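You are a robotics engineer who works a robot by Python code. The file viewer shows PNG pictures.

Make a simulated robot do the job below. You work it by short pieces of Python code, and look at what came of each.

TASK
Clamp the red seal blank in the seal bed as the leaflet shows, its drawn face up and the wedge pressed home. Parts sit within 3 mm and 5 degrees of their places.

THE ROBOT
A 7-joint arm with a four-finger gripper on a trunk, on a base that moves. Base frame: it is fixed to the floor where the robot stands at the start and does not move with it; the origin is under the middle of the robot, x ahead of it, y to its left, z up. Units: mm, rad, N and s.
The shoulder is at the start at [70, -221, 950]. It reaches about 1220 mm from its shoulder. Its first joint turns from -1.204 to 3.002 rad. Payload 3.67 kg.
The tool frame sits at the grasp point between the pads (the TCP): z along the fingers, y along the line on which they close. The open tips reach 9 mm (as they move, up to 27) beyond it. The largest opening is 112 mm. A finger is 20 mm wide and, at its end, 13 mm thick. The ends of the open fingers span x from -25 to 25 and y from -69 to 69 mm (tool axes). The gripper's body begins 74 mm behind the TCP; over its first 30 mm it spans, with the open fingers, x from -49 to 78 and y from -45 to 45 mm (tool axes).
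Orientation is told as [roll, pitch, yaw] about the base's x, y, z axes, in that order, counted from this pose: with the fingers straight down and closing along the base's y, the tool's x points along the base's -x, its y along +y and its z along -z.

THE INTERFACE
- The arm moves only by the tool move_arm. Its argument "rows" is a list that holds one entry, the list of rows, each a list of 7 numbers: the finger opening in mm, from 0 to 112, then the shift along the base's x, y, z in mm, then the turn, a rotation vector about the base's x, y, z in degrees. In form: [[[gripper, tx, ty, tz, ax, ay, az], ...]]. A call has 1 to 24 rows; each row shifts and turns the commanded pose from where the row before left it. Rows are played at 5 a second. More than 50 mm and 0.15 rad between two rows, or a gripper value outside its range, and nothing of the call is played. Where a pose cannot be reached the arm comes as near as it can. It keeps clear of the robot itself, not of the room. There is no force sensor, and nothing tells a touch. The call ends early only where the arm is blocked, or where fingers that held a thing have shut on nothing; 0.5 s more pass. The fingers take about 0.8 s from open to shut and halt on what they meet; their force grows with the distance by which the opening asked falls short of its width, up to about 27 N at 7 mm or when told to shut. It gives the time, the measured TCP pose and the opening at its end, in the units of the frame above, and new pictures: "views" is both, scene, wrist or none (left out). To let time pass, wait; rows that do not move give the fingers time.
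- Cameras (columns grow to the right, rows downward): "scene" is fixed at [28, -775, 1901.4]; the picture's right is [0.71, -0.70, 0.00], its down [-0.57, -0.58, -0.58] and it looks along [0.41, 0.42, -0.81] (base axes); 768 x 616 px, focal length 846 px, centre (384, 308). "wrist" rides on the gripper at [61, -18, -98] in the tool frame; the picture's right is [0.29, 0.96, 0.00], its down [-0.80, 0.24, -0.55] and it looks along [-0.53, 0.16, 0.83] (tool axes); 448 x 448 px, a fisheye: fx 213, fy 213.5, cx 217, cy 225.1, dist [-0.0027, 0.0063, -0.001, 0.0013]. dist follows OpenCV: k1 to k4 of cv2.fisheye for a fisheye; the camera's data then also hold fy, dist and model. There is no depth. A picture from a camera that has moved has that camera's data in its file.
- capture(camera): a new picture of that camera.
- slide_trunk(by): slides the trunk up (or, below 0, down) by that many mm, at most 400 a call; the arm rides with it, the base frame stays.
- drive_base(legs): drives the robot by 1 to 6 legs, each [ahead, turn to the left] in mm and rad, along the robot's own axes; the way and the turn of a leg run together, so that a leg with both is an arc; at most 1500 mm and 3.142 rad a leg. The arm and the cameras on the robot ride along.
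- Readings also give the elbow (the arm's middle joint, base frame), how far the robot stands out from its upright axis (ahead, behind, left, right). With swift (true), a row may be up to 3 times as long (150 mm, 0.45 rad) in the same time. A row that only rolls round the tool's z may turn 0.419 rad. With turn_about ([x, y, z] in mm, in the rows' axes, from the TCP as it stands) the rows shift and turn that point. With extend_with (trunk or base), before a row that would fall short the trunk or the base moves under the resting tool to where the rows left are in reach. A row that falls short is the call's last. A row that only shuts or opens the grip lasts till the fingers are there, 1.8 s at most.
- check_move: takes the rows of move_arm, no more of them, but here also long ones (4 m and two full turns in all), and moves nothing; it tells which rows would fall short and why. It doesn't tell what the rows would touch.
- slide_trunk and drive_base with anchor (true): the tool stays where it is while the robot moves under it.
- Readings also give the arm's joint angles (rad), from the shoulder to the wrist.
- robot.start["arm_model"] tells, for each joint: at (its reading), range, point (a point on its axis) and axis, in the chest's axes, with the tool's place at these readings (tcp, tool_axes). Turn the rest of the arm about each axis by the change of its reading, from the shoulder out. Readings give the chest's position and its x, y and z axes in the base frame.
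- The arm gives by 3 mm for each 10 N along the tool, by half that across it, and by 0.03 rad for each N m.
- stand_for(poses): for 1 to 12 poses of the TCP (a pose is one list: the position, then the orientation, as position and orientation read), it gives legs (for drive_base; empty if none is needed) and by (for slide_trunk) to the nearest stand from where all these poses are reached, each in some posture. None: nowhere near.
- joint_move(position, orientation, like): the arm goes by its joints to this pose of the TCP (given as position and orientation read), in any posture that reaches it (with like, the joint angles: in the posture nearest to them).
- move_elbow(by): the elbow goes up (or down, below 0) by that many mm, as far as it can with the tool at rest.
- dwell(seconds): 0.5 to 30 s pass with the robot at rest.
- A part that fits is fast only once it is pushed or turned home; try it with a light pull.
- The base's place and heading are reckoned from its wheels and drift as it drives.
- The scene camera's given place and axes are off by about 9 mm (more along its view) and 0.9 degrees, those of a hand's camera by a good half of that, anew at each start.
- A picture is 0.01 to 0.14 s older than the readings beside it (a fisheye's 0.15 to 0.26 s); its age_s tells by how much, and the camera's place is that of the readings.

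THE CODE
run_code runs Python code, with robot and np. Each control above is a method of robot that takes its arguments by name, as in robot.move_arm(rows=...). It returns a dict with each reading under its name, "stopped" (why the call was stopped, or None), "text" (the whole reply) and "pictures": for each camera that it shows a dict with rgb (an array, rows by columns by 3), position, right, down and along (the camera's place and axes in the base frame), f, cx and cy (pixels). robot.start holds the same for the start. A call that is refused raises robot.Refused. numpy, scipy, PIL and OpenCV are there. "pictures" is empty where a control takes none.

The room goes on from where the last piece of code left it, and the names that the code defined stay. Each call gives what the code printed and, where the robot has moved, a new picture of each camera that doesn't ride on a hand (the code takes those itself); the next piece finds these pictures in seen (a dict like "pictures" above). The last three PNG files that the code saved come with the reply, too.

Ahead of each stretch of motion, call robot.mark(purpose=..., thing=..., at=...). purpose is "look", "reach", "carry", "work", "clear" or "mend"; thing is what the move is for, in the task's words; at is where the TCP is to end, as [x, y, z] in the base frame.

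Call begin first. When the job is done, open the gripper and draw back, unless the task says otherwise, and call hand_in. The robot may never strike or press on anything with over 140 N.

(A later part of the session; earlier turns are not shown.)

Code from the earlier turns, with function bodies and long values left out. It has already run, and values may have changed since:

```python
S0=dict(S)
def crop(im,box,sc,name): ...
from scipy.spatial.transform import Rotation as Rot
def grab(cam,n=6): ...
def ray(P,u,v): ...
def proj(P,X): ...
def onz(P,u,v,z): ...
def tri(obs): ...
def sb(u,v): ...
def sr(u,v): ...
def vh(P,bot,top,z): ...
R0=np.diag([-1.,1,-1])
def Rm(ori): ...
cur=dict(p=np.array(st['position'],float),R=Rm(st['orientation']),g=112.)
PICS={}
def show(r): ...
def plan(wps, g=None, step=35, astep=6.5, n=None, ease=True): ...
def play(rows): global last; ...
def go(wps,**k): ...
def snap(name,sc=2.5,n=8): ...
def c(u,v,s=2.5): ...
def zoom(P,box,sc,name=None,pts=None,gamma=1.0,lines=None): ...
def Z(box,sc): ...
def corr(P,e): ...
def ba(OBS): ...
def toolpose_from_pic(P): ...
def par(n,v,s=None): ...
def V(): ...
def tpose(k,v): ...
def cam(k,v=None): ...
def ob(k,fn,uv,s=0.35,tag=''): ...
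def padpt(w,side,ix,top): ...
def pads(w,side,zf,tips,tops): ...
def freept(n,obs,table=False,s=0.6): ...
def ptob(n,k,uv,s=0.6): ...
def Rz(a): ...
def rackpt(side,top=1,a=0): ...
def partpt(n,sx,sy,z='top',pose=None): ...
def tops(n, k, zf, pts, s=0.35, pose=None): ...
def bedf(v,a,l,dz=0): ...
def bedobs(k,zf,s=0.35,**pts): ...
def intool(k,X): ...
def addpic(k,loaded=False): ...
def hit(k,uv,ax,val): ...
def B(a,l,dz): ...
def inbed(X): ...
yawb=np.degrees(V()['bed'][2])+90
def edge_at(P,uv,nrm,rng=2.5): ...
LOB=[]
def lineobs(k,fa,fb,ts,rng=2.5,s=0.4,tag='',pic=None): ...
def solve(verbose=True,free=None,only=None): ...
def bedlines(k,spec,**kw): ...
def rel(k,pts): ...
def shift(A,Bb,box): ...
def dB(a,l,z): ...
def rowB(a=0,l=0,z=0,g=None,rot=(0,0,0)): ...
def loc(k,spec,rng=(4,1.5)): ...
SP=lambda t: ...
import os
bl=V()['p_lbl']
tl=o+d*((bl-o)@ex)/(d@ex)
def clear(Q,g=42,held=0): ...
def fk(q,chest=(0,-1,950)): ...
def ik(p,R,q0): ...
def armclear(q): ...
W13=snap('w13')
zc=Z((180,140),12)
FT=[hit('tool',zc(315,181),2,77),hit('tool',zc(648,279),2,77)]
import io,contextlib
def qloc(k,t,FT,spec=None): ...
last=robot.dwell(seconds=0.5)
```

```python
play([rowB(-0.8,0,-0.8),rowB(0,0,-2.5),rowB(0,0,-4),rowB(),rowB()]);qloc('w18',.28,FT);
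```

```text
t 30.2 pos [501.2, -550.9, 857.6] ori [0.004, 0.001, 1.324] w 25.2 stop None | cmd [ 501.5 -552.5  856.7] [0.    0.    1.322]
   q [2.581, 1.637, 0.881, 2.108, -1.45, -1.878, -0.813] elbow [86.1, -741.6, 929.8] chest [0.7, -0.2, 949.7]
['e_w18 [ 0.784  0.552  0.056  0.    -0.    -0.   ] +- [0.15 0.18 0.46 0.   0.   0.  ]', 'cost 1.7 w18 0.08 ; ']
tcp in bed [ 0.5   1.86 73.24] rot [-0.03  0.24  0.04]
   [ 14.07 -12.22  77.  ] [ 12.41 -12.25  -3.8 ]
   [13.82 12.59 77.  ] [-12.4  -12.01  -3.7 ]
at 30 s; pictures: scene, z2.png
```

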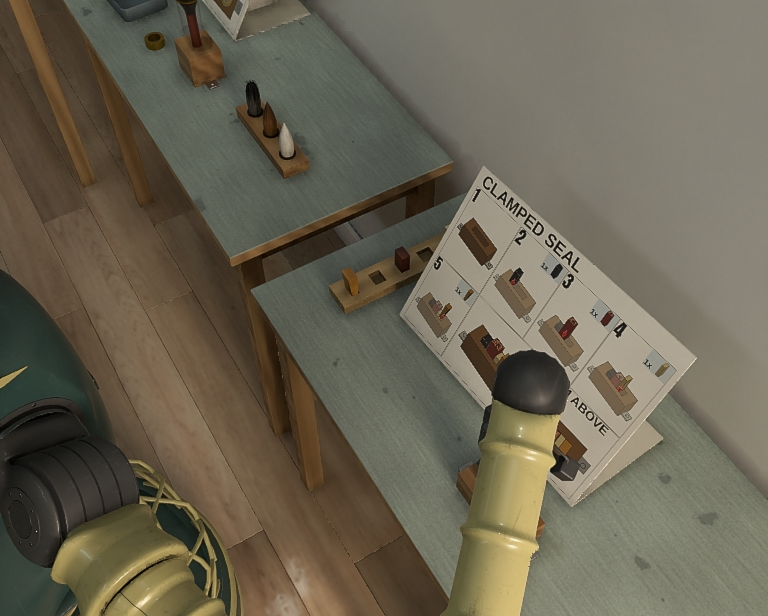

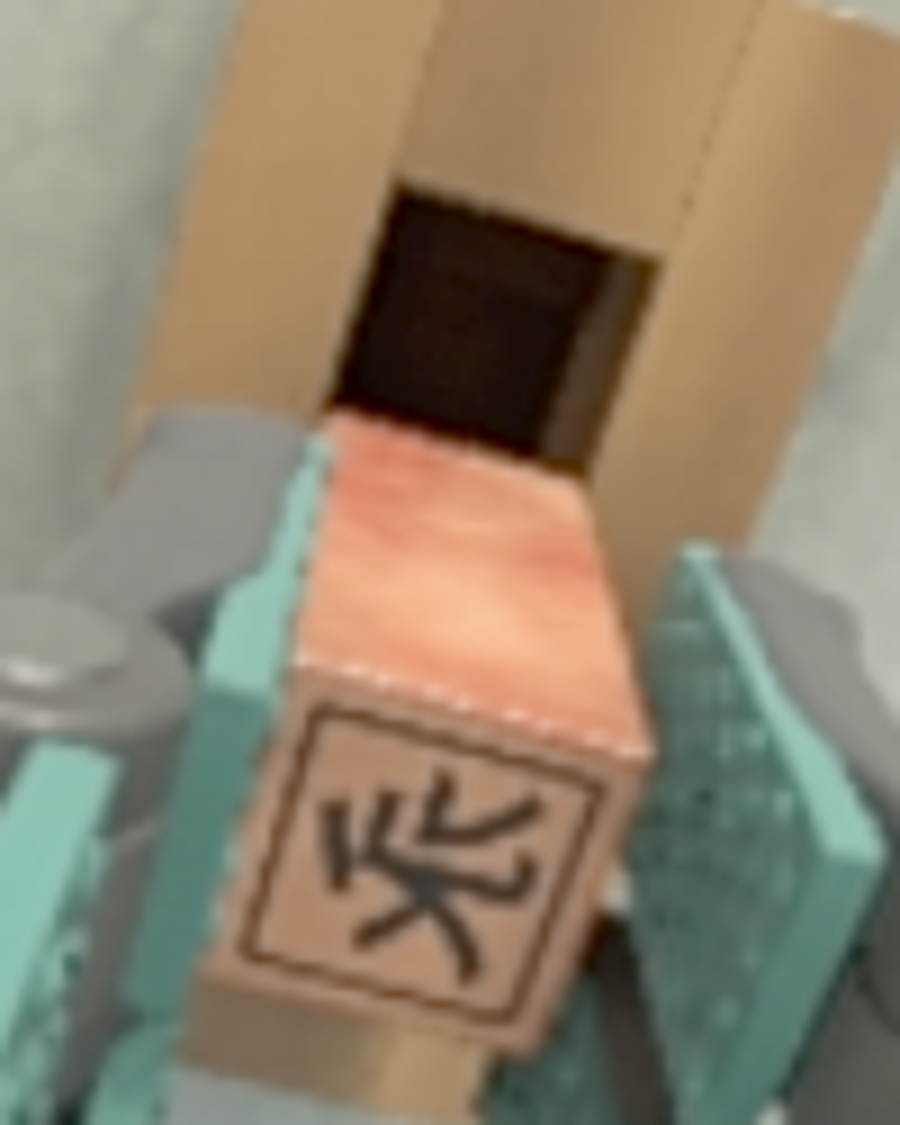

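```python
r=play([rowB(0,0.3,-4),rowB(0,0.3,-5)])
assert r['position'][2]-cur['p'][2]<3
play([rowB(0,0.6,-8),rowB(0,1,-7),rowB(0,1.2,-4),rowB(0,1,-1.3),rowB(),rowB()]);qloc('w19',.22,FT);
```

```text
t 31.0 pos [501.8, -551.2, 848.4] ori [0.004, 0.001, 1.324] w 25.2 stop None | cmd [ 501.7 -551.9  847.7] [0.    0.    1.322]
   q [2.573, 1.642, 0.873, 2.112, -1.463, -1.866, -0.815] elbow [85.5, -742.2, 926.3] chest [0.7, -0.2, 949.7]
t 32.2 pos [503.5, -547.9, 826.0] ori [0.004, 0.004, 1.324] w 25.2 stop None | cmd [ 502.6 -548.2  827.4] [0.    0.    1.322]
   q [2.553, 1.651, 0.852, 2.128, -1.489, -1.834, -0.81] elbow [81.7, -741.7, 925.2] chest [-0.6, -2.2, 950.1]
['e_w19 [-0.484  0.354  0.176  0.     0.    -0.   ] +- [0.12 0.14 0.36 0.   0.   0.  ]', 'cost 0.8 w19 0.05 ; ']
tcp in bed [ 0.37  5.04 43.45] rot [-0.19  0.25  0.01]
   [ 14.07 -12.22  77.  ] [ 12.26  -9.28 -33.56]
   [13.82 12.59 77.  ] [-12.55  -9.03 -33.45]
at 32 s; pictures: scene, z2.png
```

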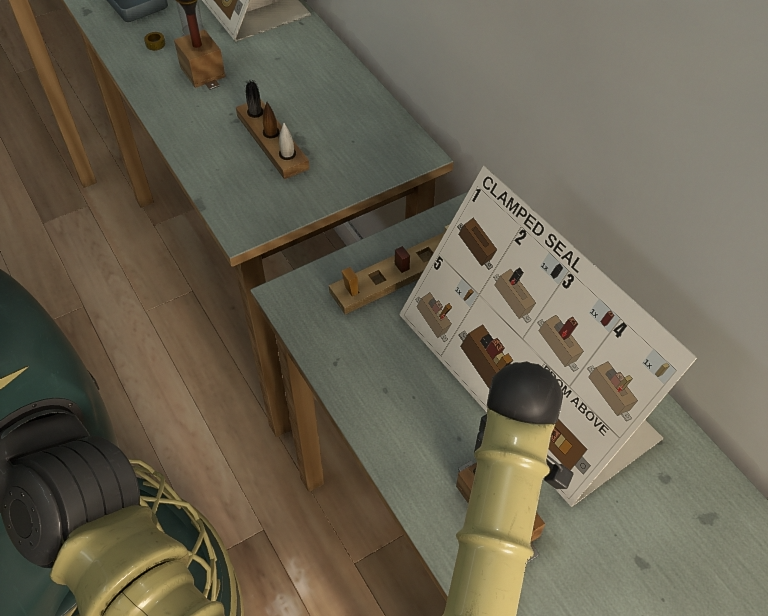

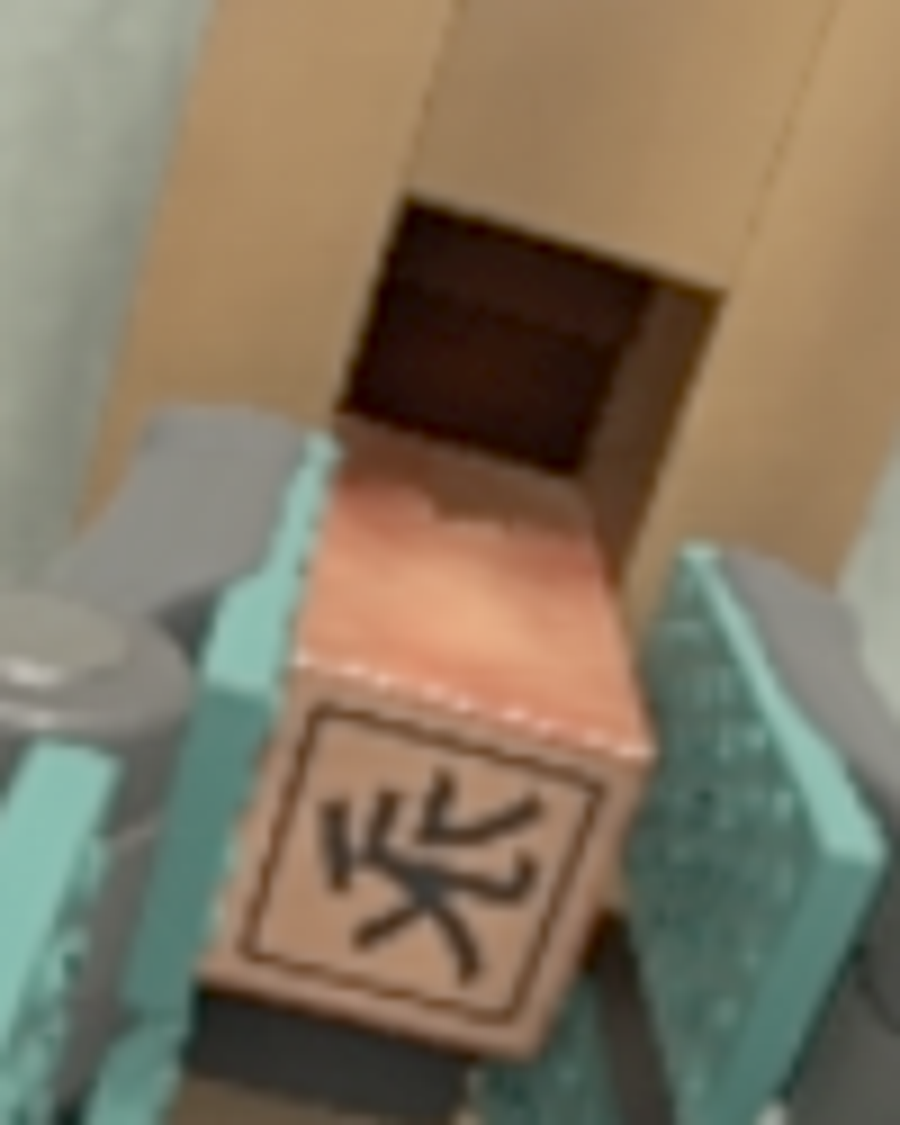

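```python
play([rowB(0,1.0,-0.3)])
robot.mark(purpose='clear',thing='red seal blank',at=[float(x) for x in (cur['p']+[0,0,40]).round()])
play([rowB(g=40)])
qloc('w20',.22,[])
C=cam('s');p,R=tpose('w0',V())
L=[]
for z in (-74,-104,-145):
    L.append(proj(C,np.array([p+R@[x,y,z] for x,y in [(35,45),(35,-45),(-35,-45),(-35,45),(35,45)]])))
for z in (-170,-195,-221):
    L.append(proj(C,np.array([p+R@[45*np.cos(a),45*np.sin(a),z] for a in np.linspace(0,6.283,40)])))
zoom(S0,(90,0,250,145),7,'z1.png',gamma=0.7,lines=L,pts=proj(C,np.array([p+R@[x,y,9] for x in(-25,25) for y in(-69,56)])))
print(clear([np.r_[799.5,-171.3,809,0,0,-14.3]],40))
# leaflet edge check in the close wrist picture
zoom(W13,(0,0,224,300),4,'z3.png',lines=[proj(cam('w13'),np.linspace(bl,tl,60))]);
```

```text
t 32.7 pos [503.8, -547.6, 825.7] ori [0.005, 0.007, 1.325] w 25.2 stop None | cmd [ 502.8 -547.3  827.1] [0.    0.    1.322]
   q [2.552, 1.646, 0.85, 2.128, -1.489, -1.834, -0.808] elbow [82.0, -741.1, 925.8] chest [-0.0, -2.6, 948.3]
t 33.6 pos [502.9, -545.3, 826.2] ori [0.002, 0.0, 1.324] w 39.5 stop None | cmd [ 502.8 -547.3  827.1] [0.    0.    1.322]
   q [2.553, 1.651, 0.852, 2.131, -1.489, -1.827, -0.808] elbow [83.2, -744.8, 922.2] chest [-0.4, -1.0, 949.5]
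['e_w20 [ 1.138  2.231  0.526  0.    -0.     0.   ] +- [0.12 0.14 0.37 0.   0.   0.  ]', 'cost 5.6 w20 0.07 ; ']
tcp in bed [-0.05  9.54 43.36] rot [0.08 0.07 0.09]
[17]
at 34 s; pictures: scene, z2.png, z1.png, z3.png
```

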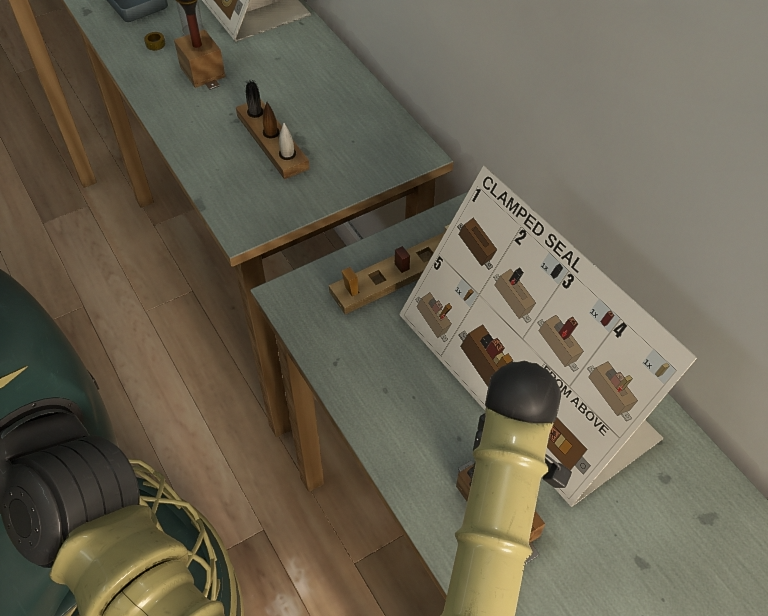

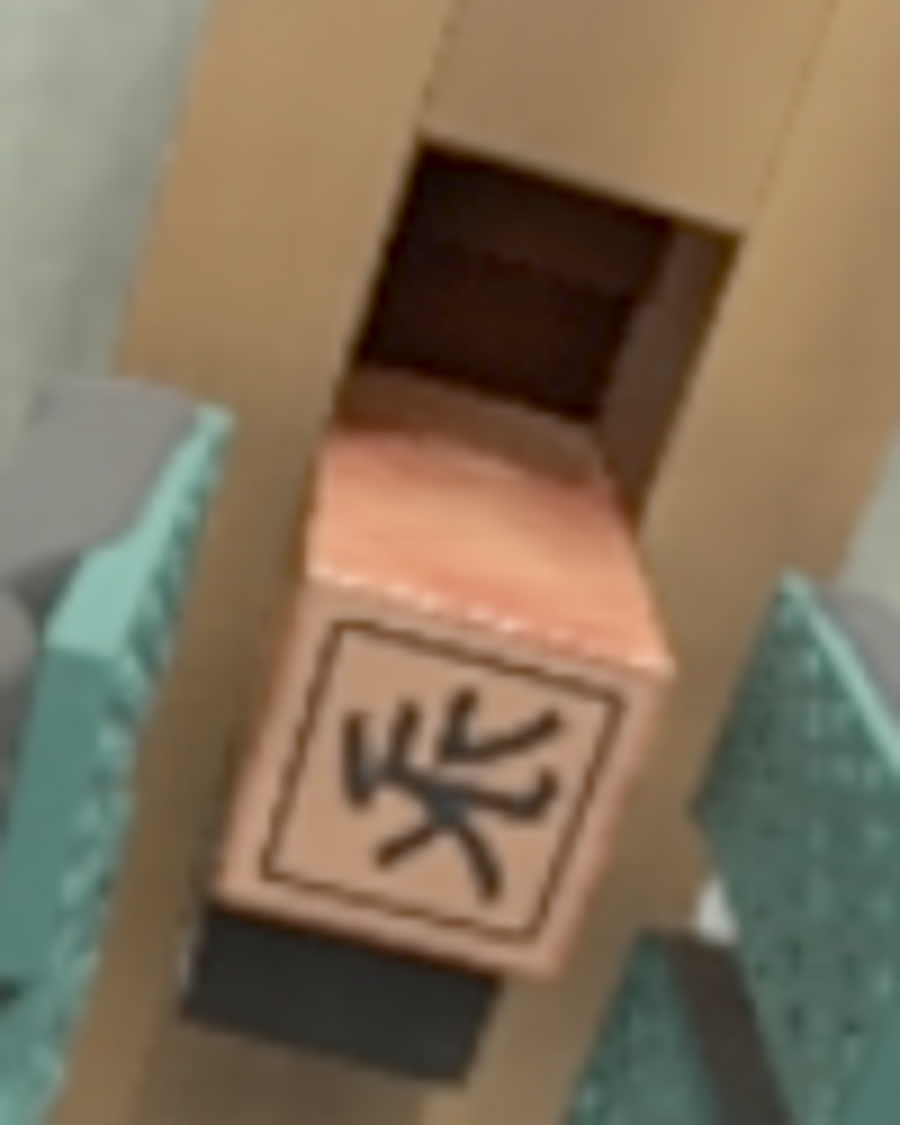

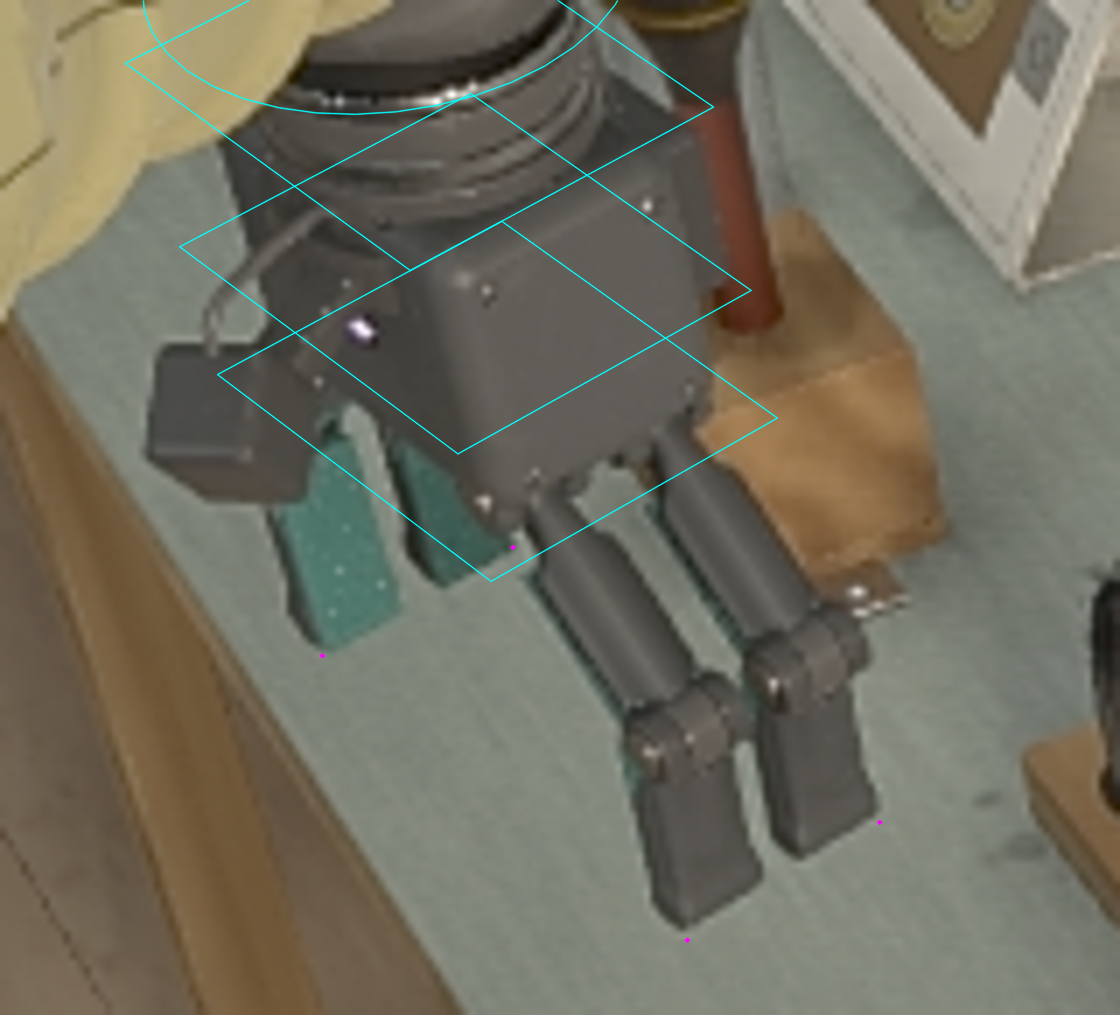

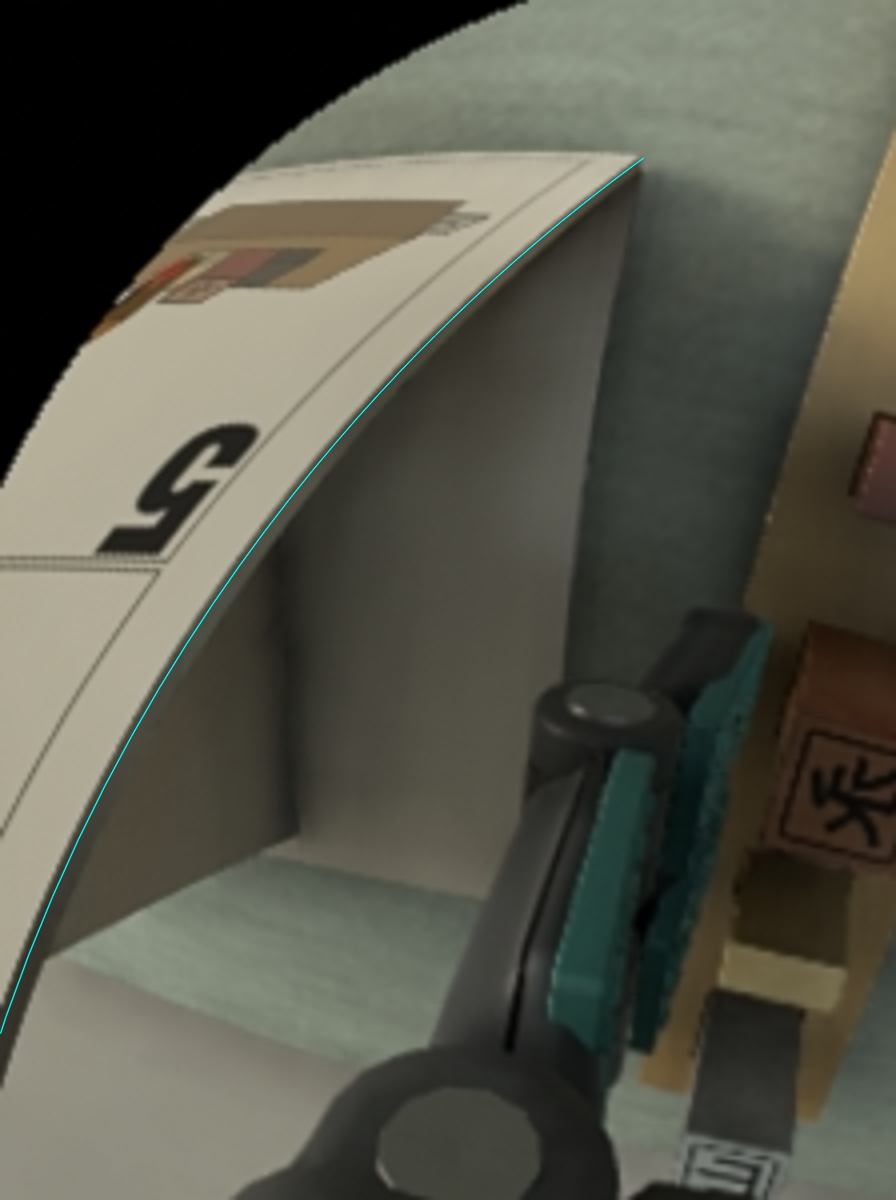

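```python
z20=Z((170,110),9)
for p in [(305,569),(678,668),(213,890),(553,981)]: print(inbed(onz(cam('w20'),*z20(*p),V()['bed'][3]+28)).round(1))
ur=np.array([np.cos(-.25),np.sin(-.25),0])
gp=V()['r_pale'][:3]-20.3*ur+[0,0,15.5]
robot.mark(purpose='reach',thing='pale block',at=[float(x) for x in gp.round()])
OFF=np.array([0.5,3.3,0.3]);p0=cur['p'].copy()
rows,Q=plan([(p0+[0,0,26],yawb),(p0+[8,40,55],yawb-8),((590,-260,895),20),((680,-152,885),-8),((760,-156,868),-13.5),(gp-OFF+[-1,1,32],-14.5)],step=36,astep=6.8,g=40)
print(len(rows),clear(Q,40));assert len(rows)<=22 and min(clear(Q,40))>10
play(rows+[rowB(),rowB()]);W21=snap('w21');addpic('w21',loaded=True)
q0=np.array(last['joint angles']);print(armclear(q0),armclear(ik(gp,Rm([0,0,-.25]),q0)))
zoom(W21,(160,60,280,270),6,'z1.png',gamma=0.7);
PICS['s3']=grab('scene');zoom(PICS['s3'],(465,455,535,530),14,'z3.png',gamma=0.5);
```

```text
[12.6 -9.7 28. ]
[-12.5 -10.1  28. ]
[12.7 14.6 28. ]
[-12.2  15.   28. ]
21 [68, 76, 84, 90, 92, 91, 89, 88, 85, 82, 78, 72, 66, 57, 45, 35, 26, 23, 24, 23, 19, 14]
t 38.4 pos [800.1, -174.0, 841.5] ori [0.005, 0.004, -0.255] w 39.5 stop None | cmd [ 798.3 -173.6  840.7] [ 0.     0.    -0.253]
   q [2.187, 0.574, 0.88, 1.627, -1.051, -1.258, 1.042] elbow [453.0, -480.1, 1193.3] chest [0.5, -0.1, 952.0]
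w21 pic pose [ 799.8 -171.6  841.5] [ 0.005  0.003 -0.252] read [ 800.1 -174.   841.5] [ 0.005  0.004 -0.255]
(np.float64(79.0), np.float64(0.92), array([ 452., -481., 1192.])) (np.float64(60.0), np.float64(0.89), array([ 461., -478., 1181.]))
at 38 s; pictures: scene, w21.png, z1.png, z3.png
```

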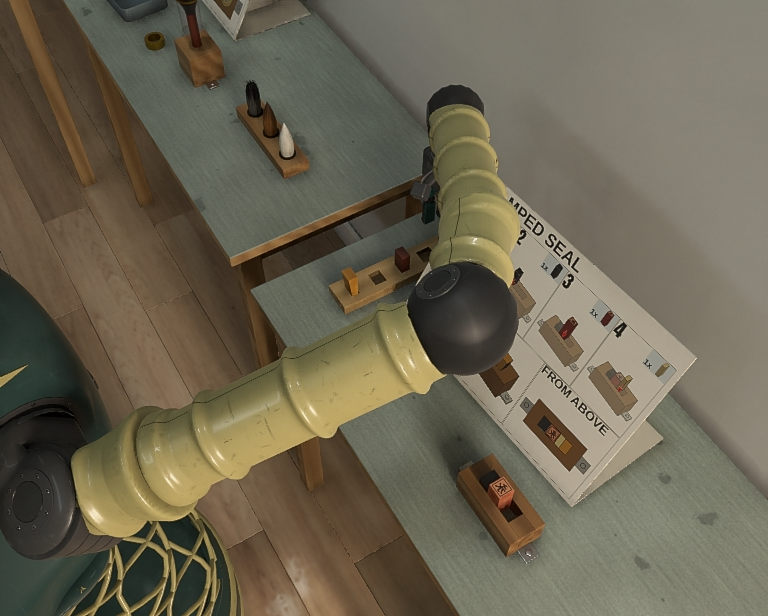

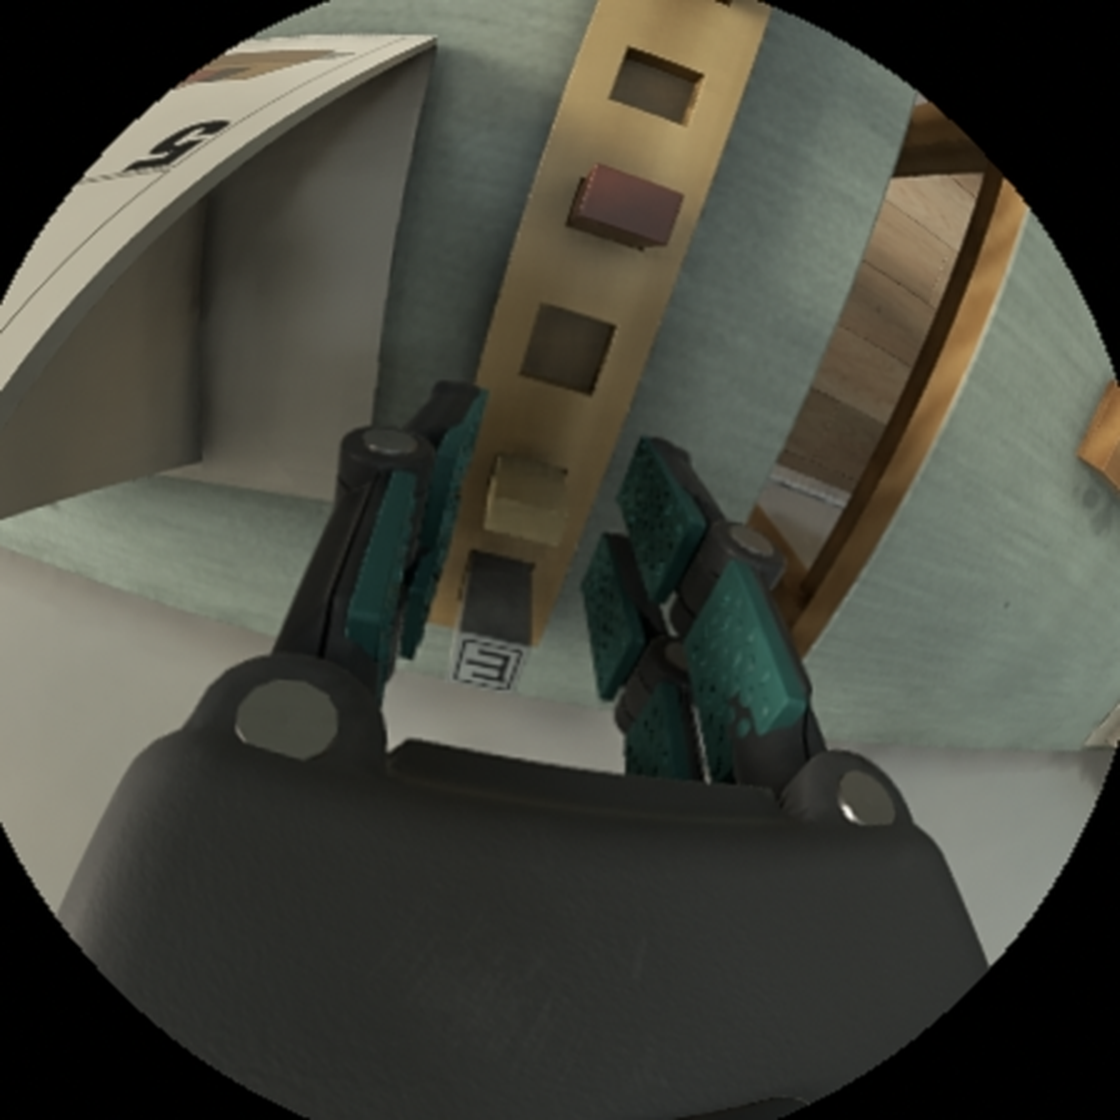

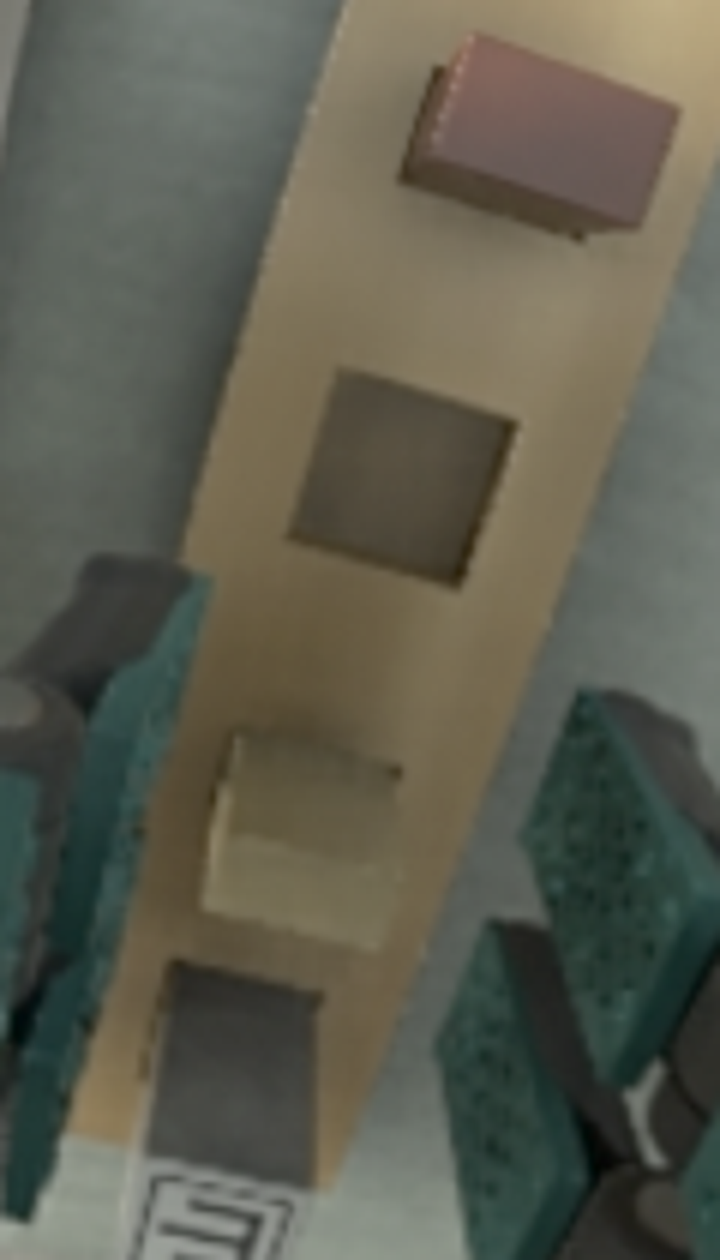

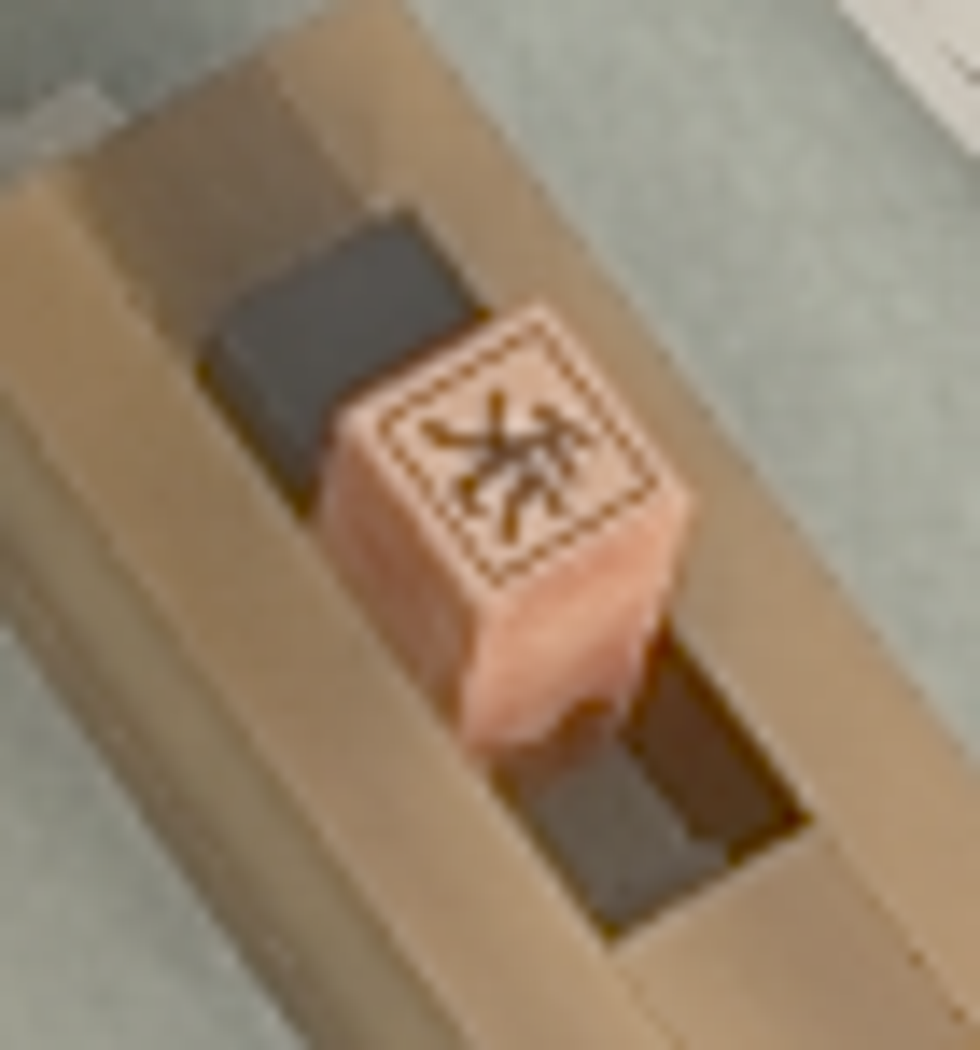

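```python
z21=Z((160,60),6)
tops('dred','w21',z21,[(683,106),(475,28),(427,155),(639,227)])
tops('pale','w21',z21,[(401,876),(221,828),(203,906),(379,951)])
ptob('lbl','w21',c(438,36),1.0)
par('b_seal',[*B(0,3,28),np.radians(yawb)])
tops('seal','w20',z20,[(678,668),(305,569),(213,890),(553,981)],pose='b_seal')
tops('seal','s3',Z((465,455),14),[(490,613),(695,495),(541,298),(338,415)],pose='b_seal')
solve(verbose=['mount','zt','r_','d_','bed','bdim','b_','e_w21'])
print(inbed(V()['b_seal'][:3]),inbed(V()['b_black'][:3]))
print(intool('w21',V()['r_pale'][:3]));p,R=tpose('w21',V());print(p,Rot.from_matrix(R@R0).as_euler('xyz'))
gp=V()['r_pale'][:3]-20.3*ur+[0,0,15.5];d=gp-p;print(gp,d)
```

```text
mount [-0.764  0.095 -2.563  0.005  0.008  0.008] +- [0.3  0.23 0.61 0.   0.   0.  ]
zt [737.302] +- [0.85]
r_wedge [ 622.639 -124.636  802.054   -0.252] +- [0.4  0.34 0.75 0.  ]
d_wedge [16.553 24.16 ] +- [0.14 0.15]
r_black [ 674.113 -138.137  793.62    -0.247] +- [0.47 0.33 0.81 0.01]
d_black [19.502 24.432] +- [0.16 0.16]
r_dred [ 722.011 -150.794  794.21    -0.253] +- [0.42 0.32 0.66 0.  ]
d_dred [15.74  24.418] +- [0.14 0.14]
r_seal [ 771.2   -163.265  807.109   -0.239] +- [0.52 0.33 0.73 0.01]
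d_seal [24.901 24.747] +- [0.18 0.17]
bed [ 501.359 -552.461   -0.247  783.618] +- [0.25 0.36 0.   0.81]
bdim [ 59.753 124.317  25.737  35.176 -35.352  30.85  -23.43 ] +- [0.22 0.4  0.11 0.21 0.14 0.99 0.32]
r_pale [ 819.312 -176.177  793.487   -0.254] +- [0.64 0.36 0.61 0.01]
d_pale [12.019 24.662] +- [0.24 0.21]
b_black [ 507.101 -527.779  797.619    1.338] +- [0.27 0.43 0.91 0.01]
e_w21 [ 0.431 -0.14  -0.074 -0.    -0.    -0.   ] +- [0.38 0.33 0.45 0.   0.   0.  ]
b_seal [ 502.213 -549.728  811.541    1.323] +- [0.28 0.44 0.93 0.01]
cost 179.0 tool 0.42 ; s 0.29 ; w0 0.54 ; w1 0.23 ; w2 0.29 ; w3 0.28 ; w4 0.33 ; w6 0.17 ; w7 0.09 ; w5 0.4 ; w7c 0.12 ; w12 0.39 [('dred-11', [0.0, 1.2]), ('wedge1-1', [1.0, 0.3])]; w11 0.12 ; s2 0.23 ; w13 0.31 ; w21 0.27 ; w20 0.15 ; s3 0.26 ; w8 0.07 ; w9 0.1 ; w10 0.07 ; w15 0.09 ; w17 0.06 ; w18 0.08 ; w19 0.05 ; 
[ 0.158  2.859 27.923] [-0.475 25.336 14.002]
[-19.29    1.353  47.878]
[ 800.4   -172.916  841.424] [ 0.005  0.003 -0.253]
[ 799.643 -171.155  808.987] [ -0.756   1.761 -32.437]
at 38 s; pictures: none, as the robot has not moved
```

```python
rows,Q=plan([(cur['p']+d+[0,-0.4,3],-14.4)],n=4)
play(rows+[rowB(),rowB()]);W22=snap('w22');os.remove('w22.png');addpic('w22',loaded=True);print(armclear(np.array(last['joint angles'])))
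zoom(W22,(160,40,300,270),6,'z1.png',gamma=0.7);
```

```text
t 39.6 pos [798.8, -169.8, 812.9] ori [0.005, 0.004, -0.255] w 39.5 stop None | cmd [ 797.5 -172.2  811.3] [ 0.     0.    -0.251]
   q [2.155, 0.574, 0.874, 1.642, -1.079, -1.225, 1.061] elbow [462.7, -476.6, 1181.0] chest [-0.3, -0.6, 950.1]
w22 pic pose [ 798.1 -170.6  813.1] [ 0.004  0.003 -0.252] read [ 798.8 -169.8  812.9] [ 0.005  0.004 -0.255]
(np.float64(61.0), np.float64(0.89), array([ 460., -481., 1180.]))
at 40 s; pictures: scene, z1.png
```

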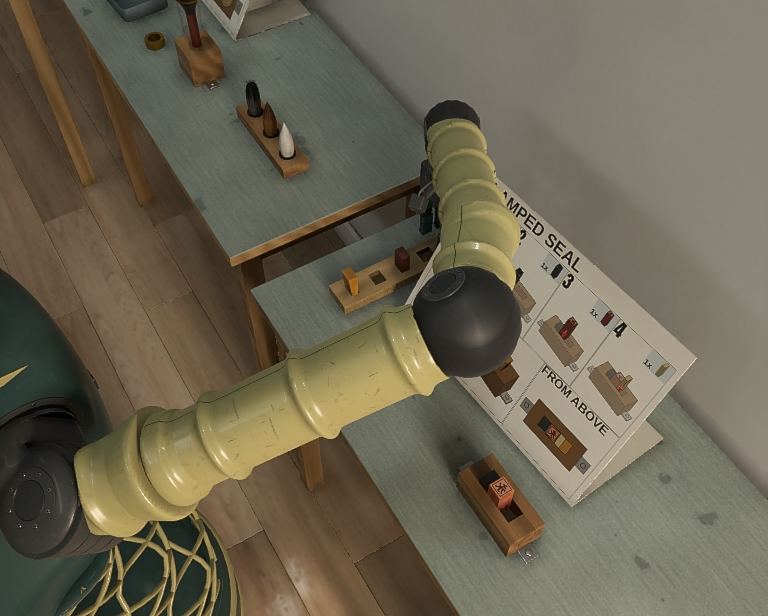

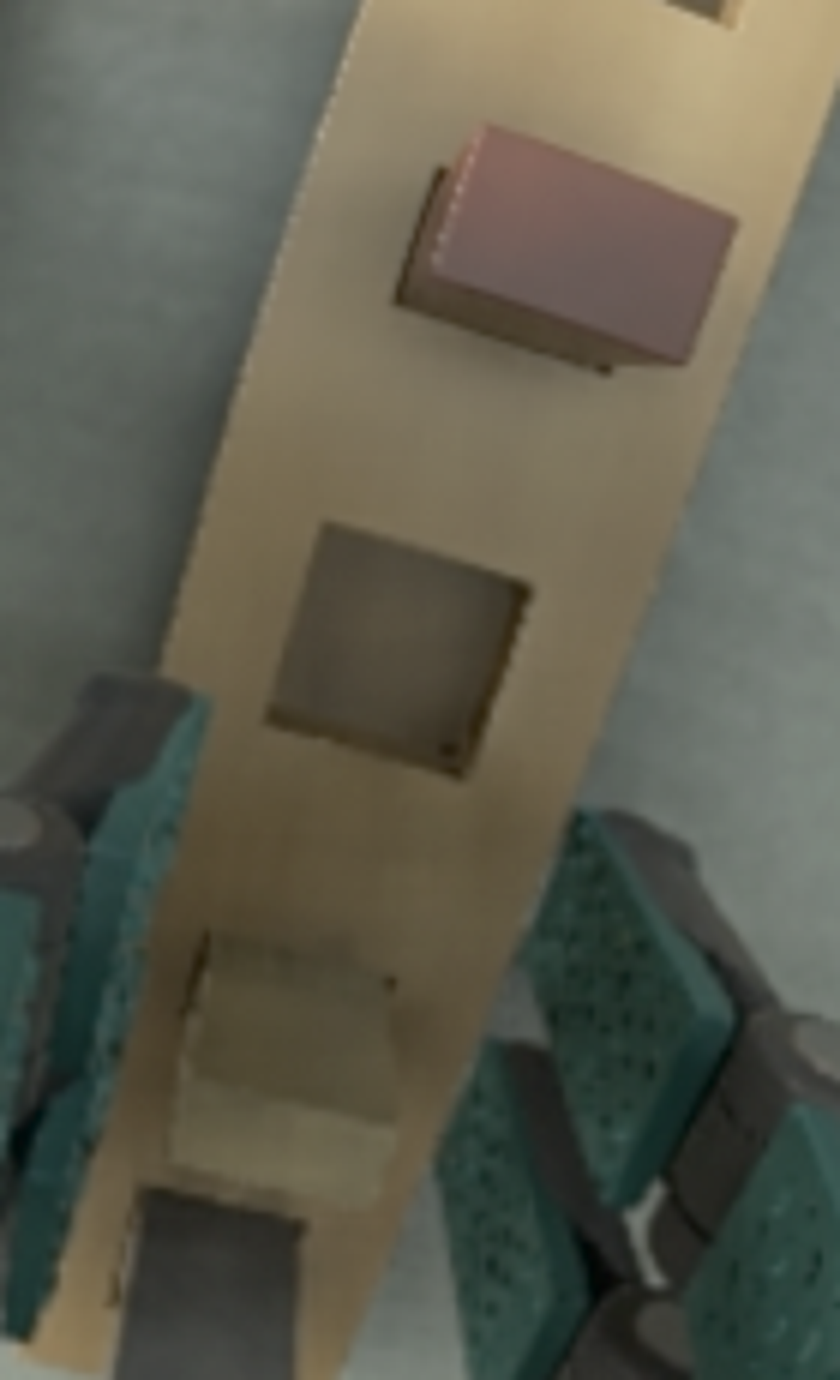

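```python
z22=Z((160,40),6)
tops('dred','w22',z22,[(742,218),(484,121),(427,275),(688,366)])
tops('pale','w22',z22,[(399,1127),(190,1074),(170,1157),(373,1208)])
solve(verbose=['r_pale','d_pale','e_w22'])
print(intool('w22',V()['r_pale'][:3]));p,R=tpose('w22',V())
gp=V()['r_pale'][:3]-20.3*ur+[0,0,15.3];d=gp-p;print(gp,d)
```

```text
r_pale [ 819.192 -175.913  793.5     -0.255] +- [0.6  0.33 0.61 0.01]
d_pale [11.892 24.623] +- [0.2  0.19]
e_w22 [-0.149 -0.659  0.498 -0.    -0.    -0.001] +- [0.33 0.31 0.37 0.   0.   0.  ]
cost 186.9 tool 0.42 ; s 0.29 ; w0 0.54 ; w1 0.23 ; w2 0.29 ; w3 0.29 ; w4 0.34 ; w6 0.17 ; w7 0.09 ; w5 0.4 ; w7c 0.12 ; w12 0.4 [('dred-11', [0.0, 1.2]), ('wedge1-1', [1.0, 0.3])]; w11 0.12 ; s2 0.23 ; w13 0.3 ; w21 0.26 ; w20 0.15 ; s3 0.26 ; w22 0.31 ; w8 0.07 ; w9 0.1 ; w10 0.07 ; w15 0.09 ; w17 0.06 ; w18 0.08 ; w19 0.05 ; 
[-21.557   0.285  19.944]
[ 799.524 -170.891  808.8  ] [ 1.228 -0.021 -4.711]
at 40 s; pictures: none, as the robot has not moved
```

```python
play([[40,1.0,0.0,-4.6,0,0,0],[14,0,0,0,0,0,0],[14,0,0,0,0,0,0]])
W23=snap('w23');os.remove('w23.png');zoom(W23,(165,150,275,285),8,'z1.png',gamma=0.55);
```

```text
t 40.5 pos [799.8, -170.3, 807.9] ori [0.0, -0.005, -0.252] w 25.1 stop None | cmd [ 798.5 -172.2  806.7] [ 0.     0.    -0.251]
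   q [2.154, 0.569, 0.867, 1.642, -1.087, -1.215, 1.065] elbow [460.4, -478.3, 1179.7] chest [-0.3, -0.7, 950.1]
at 41 s; pictures: scene, z1.png
```

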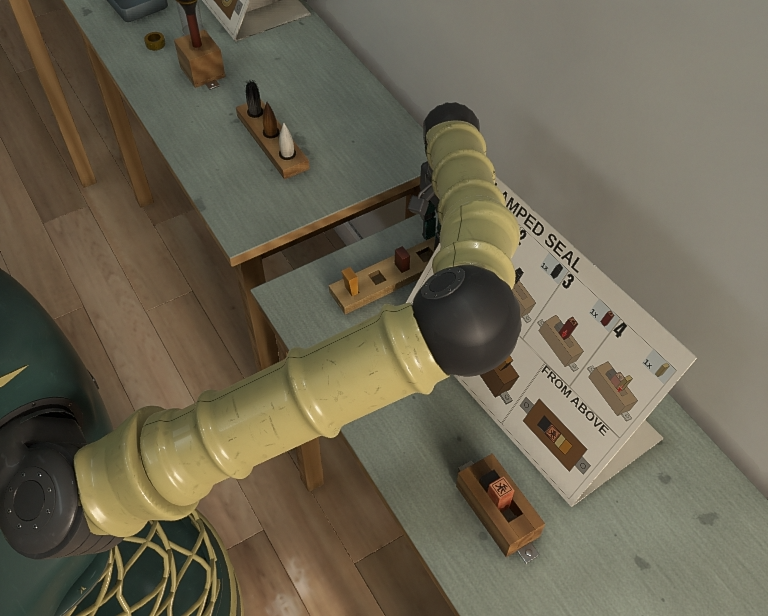

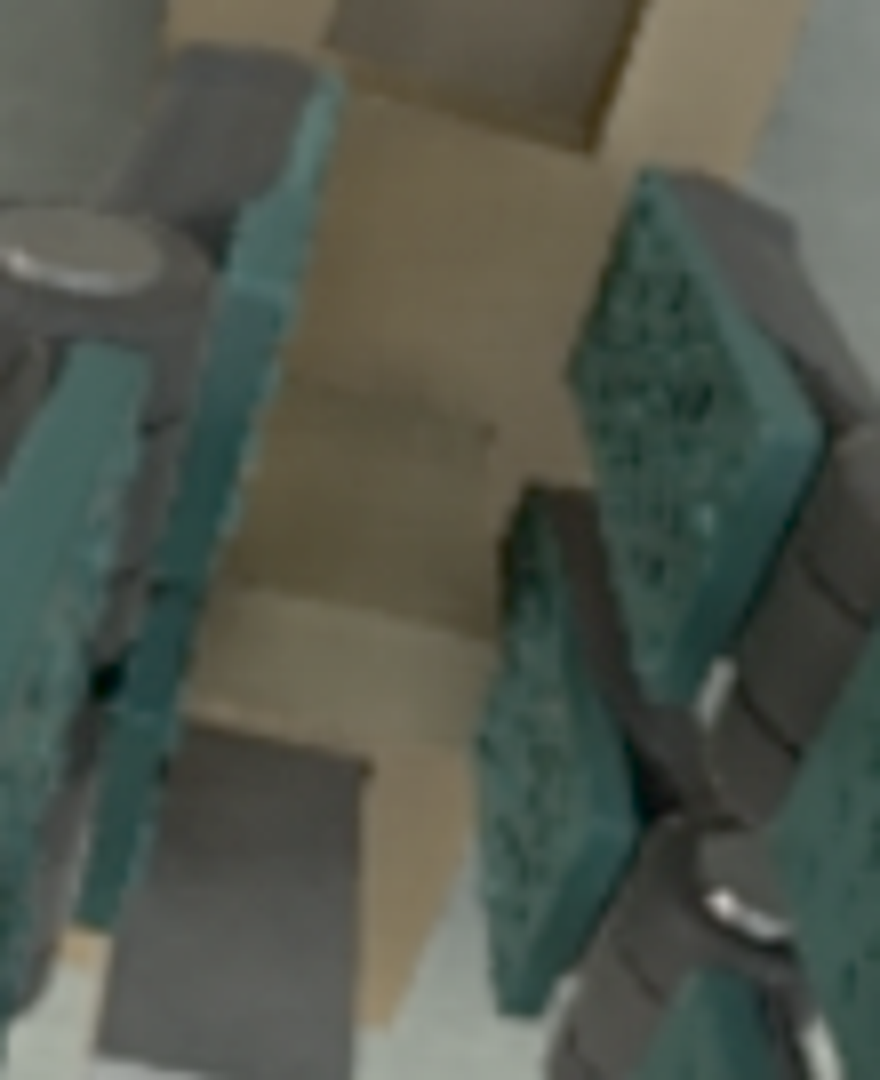

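```python
OFFB=np.array([0.5,1.3,-0.4])
tg=B(0.3,-40.5,71)-OFFB
robot.mark(purpose='carry',thing='pale block',at=[float(x) for x in B(0,-36,29).round()])
p0=cur['p'].copy()
rows,Q=plan([(p0+[0,0,24],-14.4),(p0+[-16,9,68],-13.5),((690,-152,900),-7),((590,-268,910),22),(tg+[8,40,42],yawb-6),(tg+[0,0,26],yawb),(tg,yawb)],step=40,astep=7.2)
print(len(rows),clear(Q,26,63),np.linalg.norm(np.array(rows)[:,1:4],axis=1).max(),np.abs(rows).max(0))
print([inbed(q[:3]).round().tolist() for q in Q[-7:]])
assert len(rows)<=22 and min(clear(Q,26,63))>10
play(rows+[rowB(),rowB()]);W24=snap('w24')
zoom(W24,(160,100,280,260),7,'z2.png',gamma=0.7);
```

```text
21 [16, 16, 18, 21, 22, 25, 36, 44, 44, 58, 70, 80, 88, 94, 99, 103, 106, 108, 109, 107, 100, 91] 45.80093939210037 [14.    36.857 39.886 24.551  0.     0.     8.573]
[[-3.0, 95.0, 121.0], [-3.0, 58.0, 118.0], [-2.0, 25.0, 116.0], [-2.0, -5.0, 113.0], [-0.0, -35.0, 104.0], [0.0, -42.0, 91.0], [0.0, -42.0, 71.0]]
t 45.4 pos [491.3, -592.0, 854.5] ori [0.003, 0.002, 1.321] w 25.1 stop None | cmd [ 491.2 -593.1  855. ] [0.    0.    1.322]
   q [2.515, 1.696, 0.972, 2.068, -1.496, -1.922, -0.902] elbow [66.0, -738.9, 911.5] chest [-0.5, -0.7, 950.2]
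at 45 s; pictures: scene, w24.png, z2.png
```

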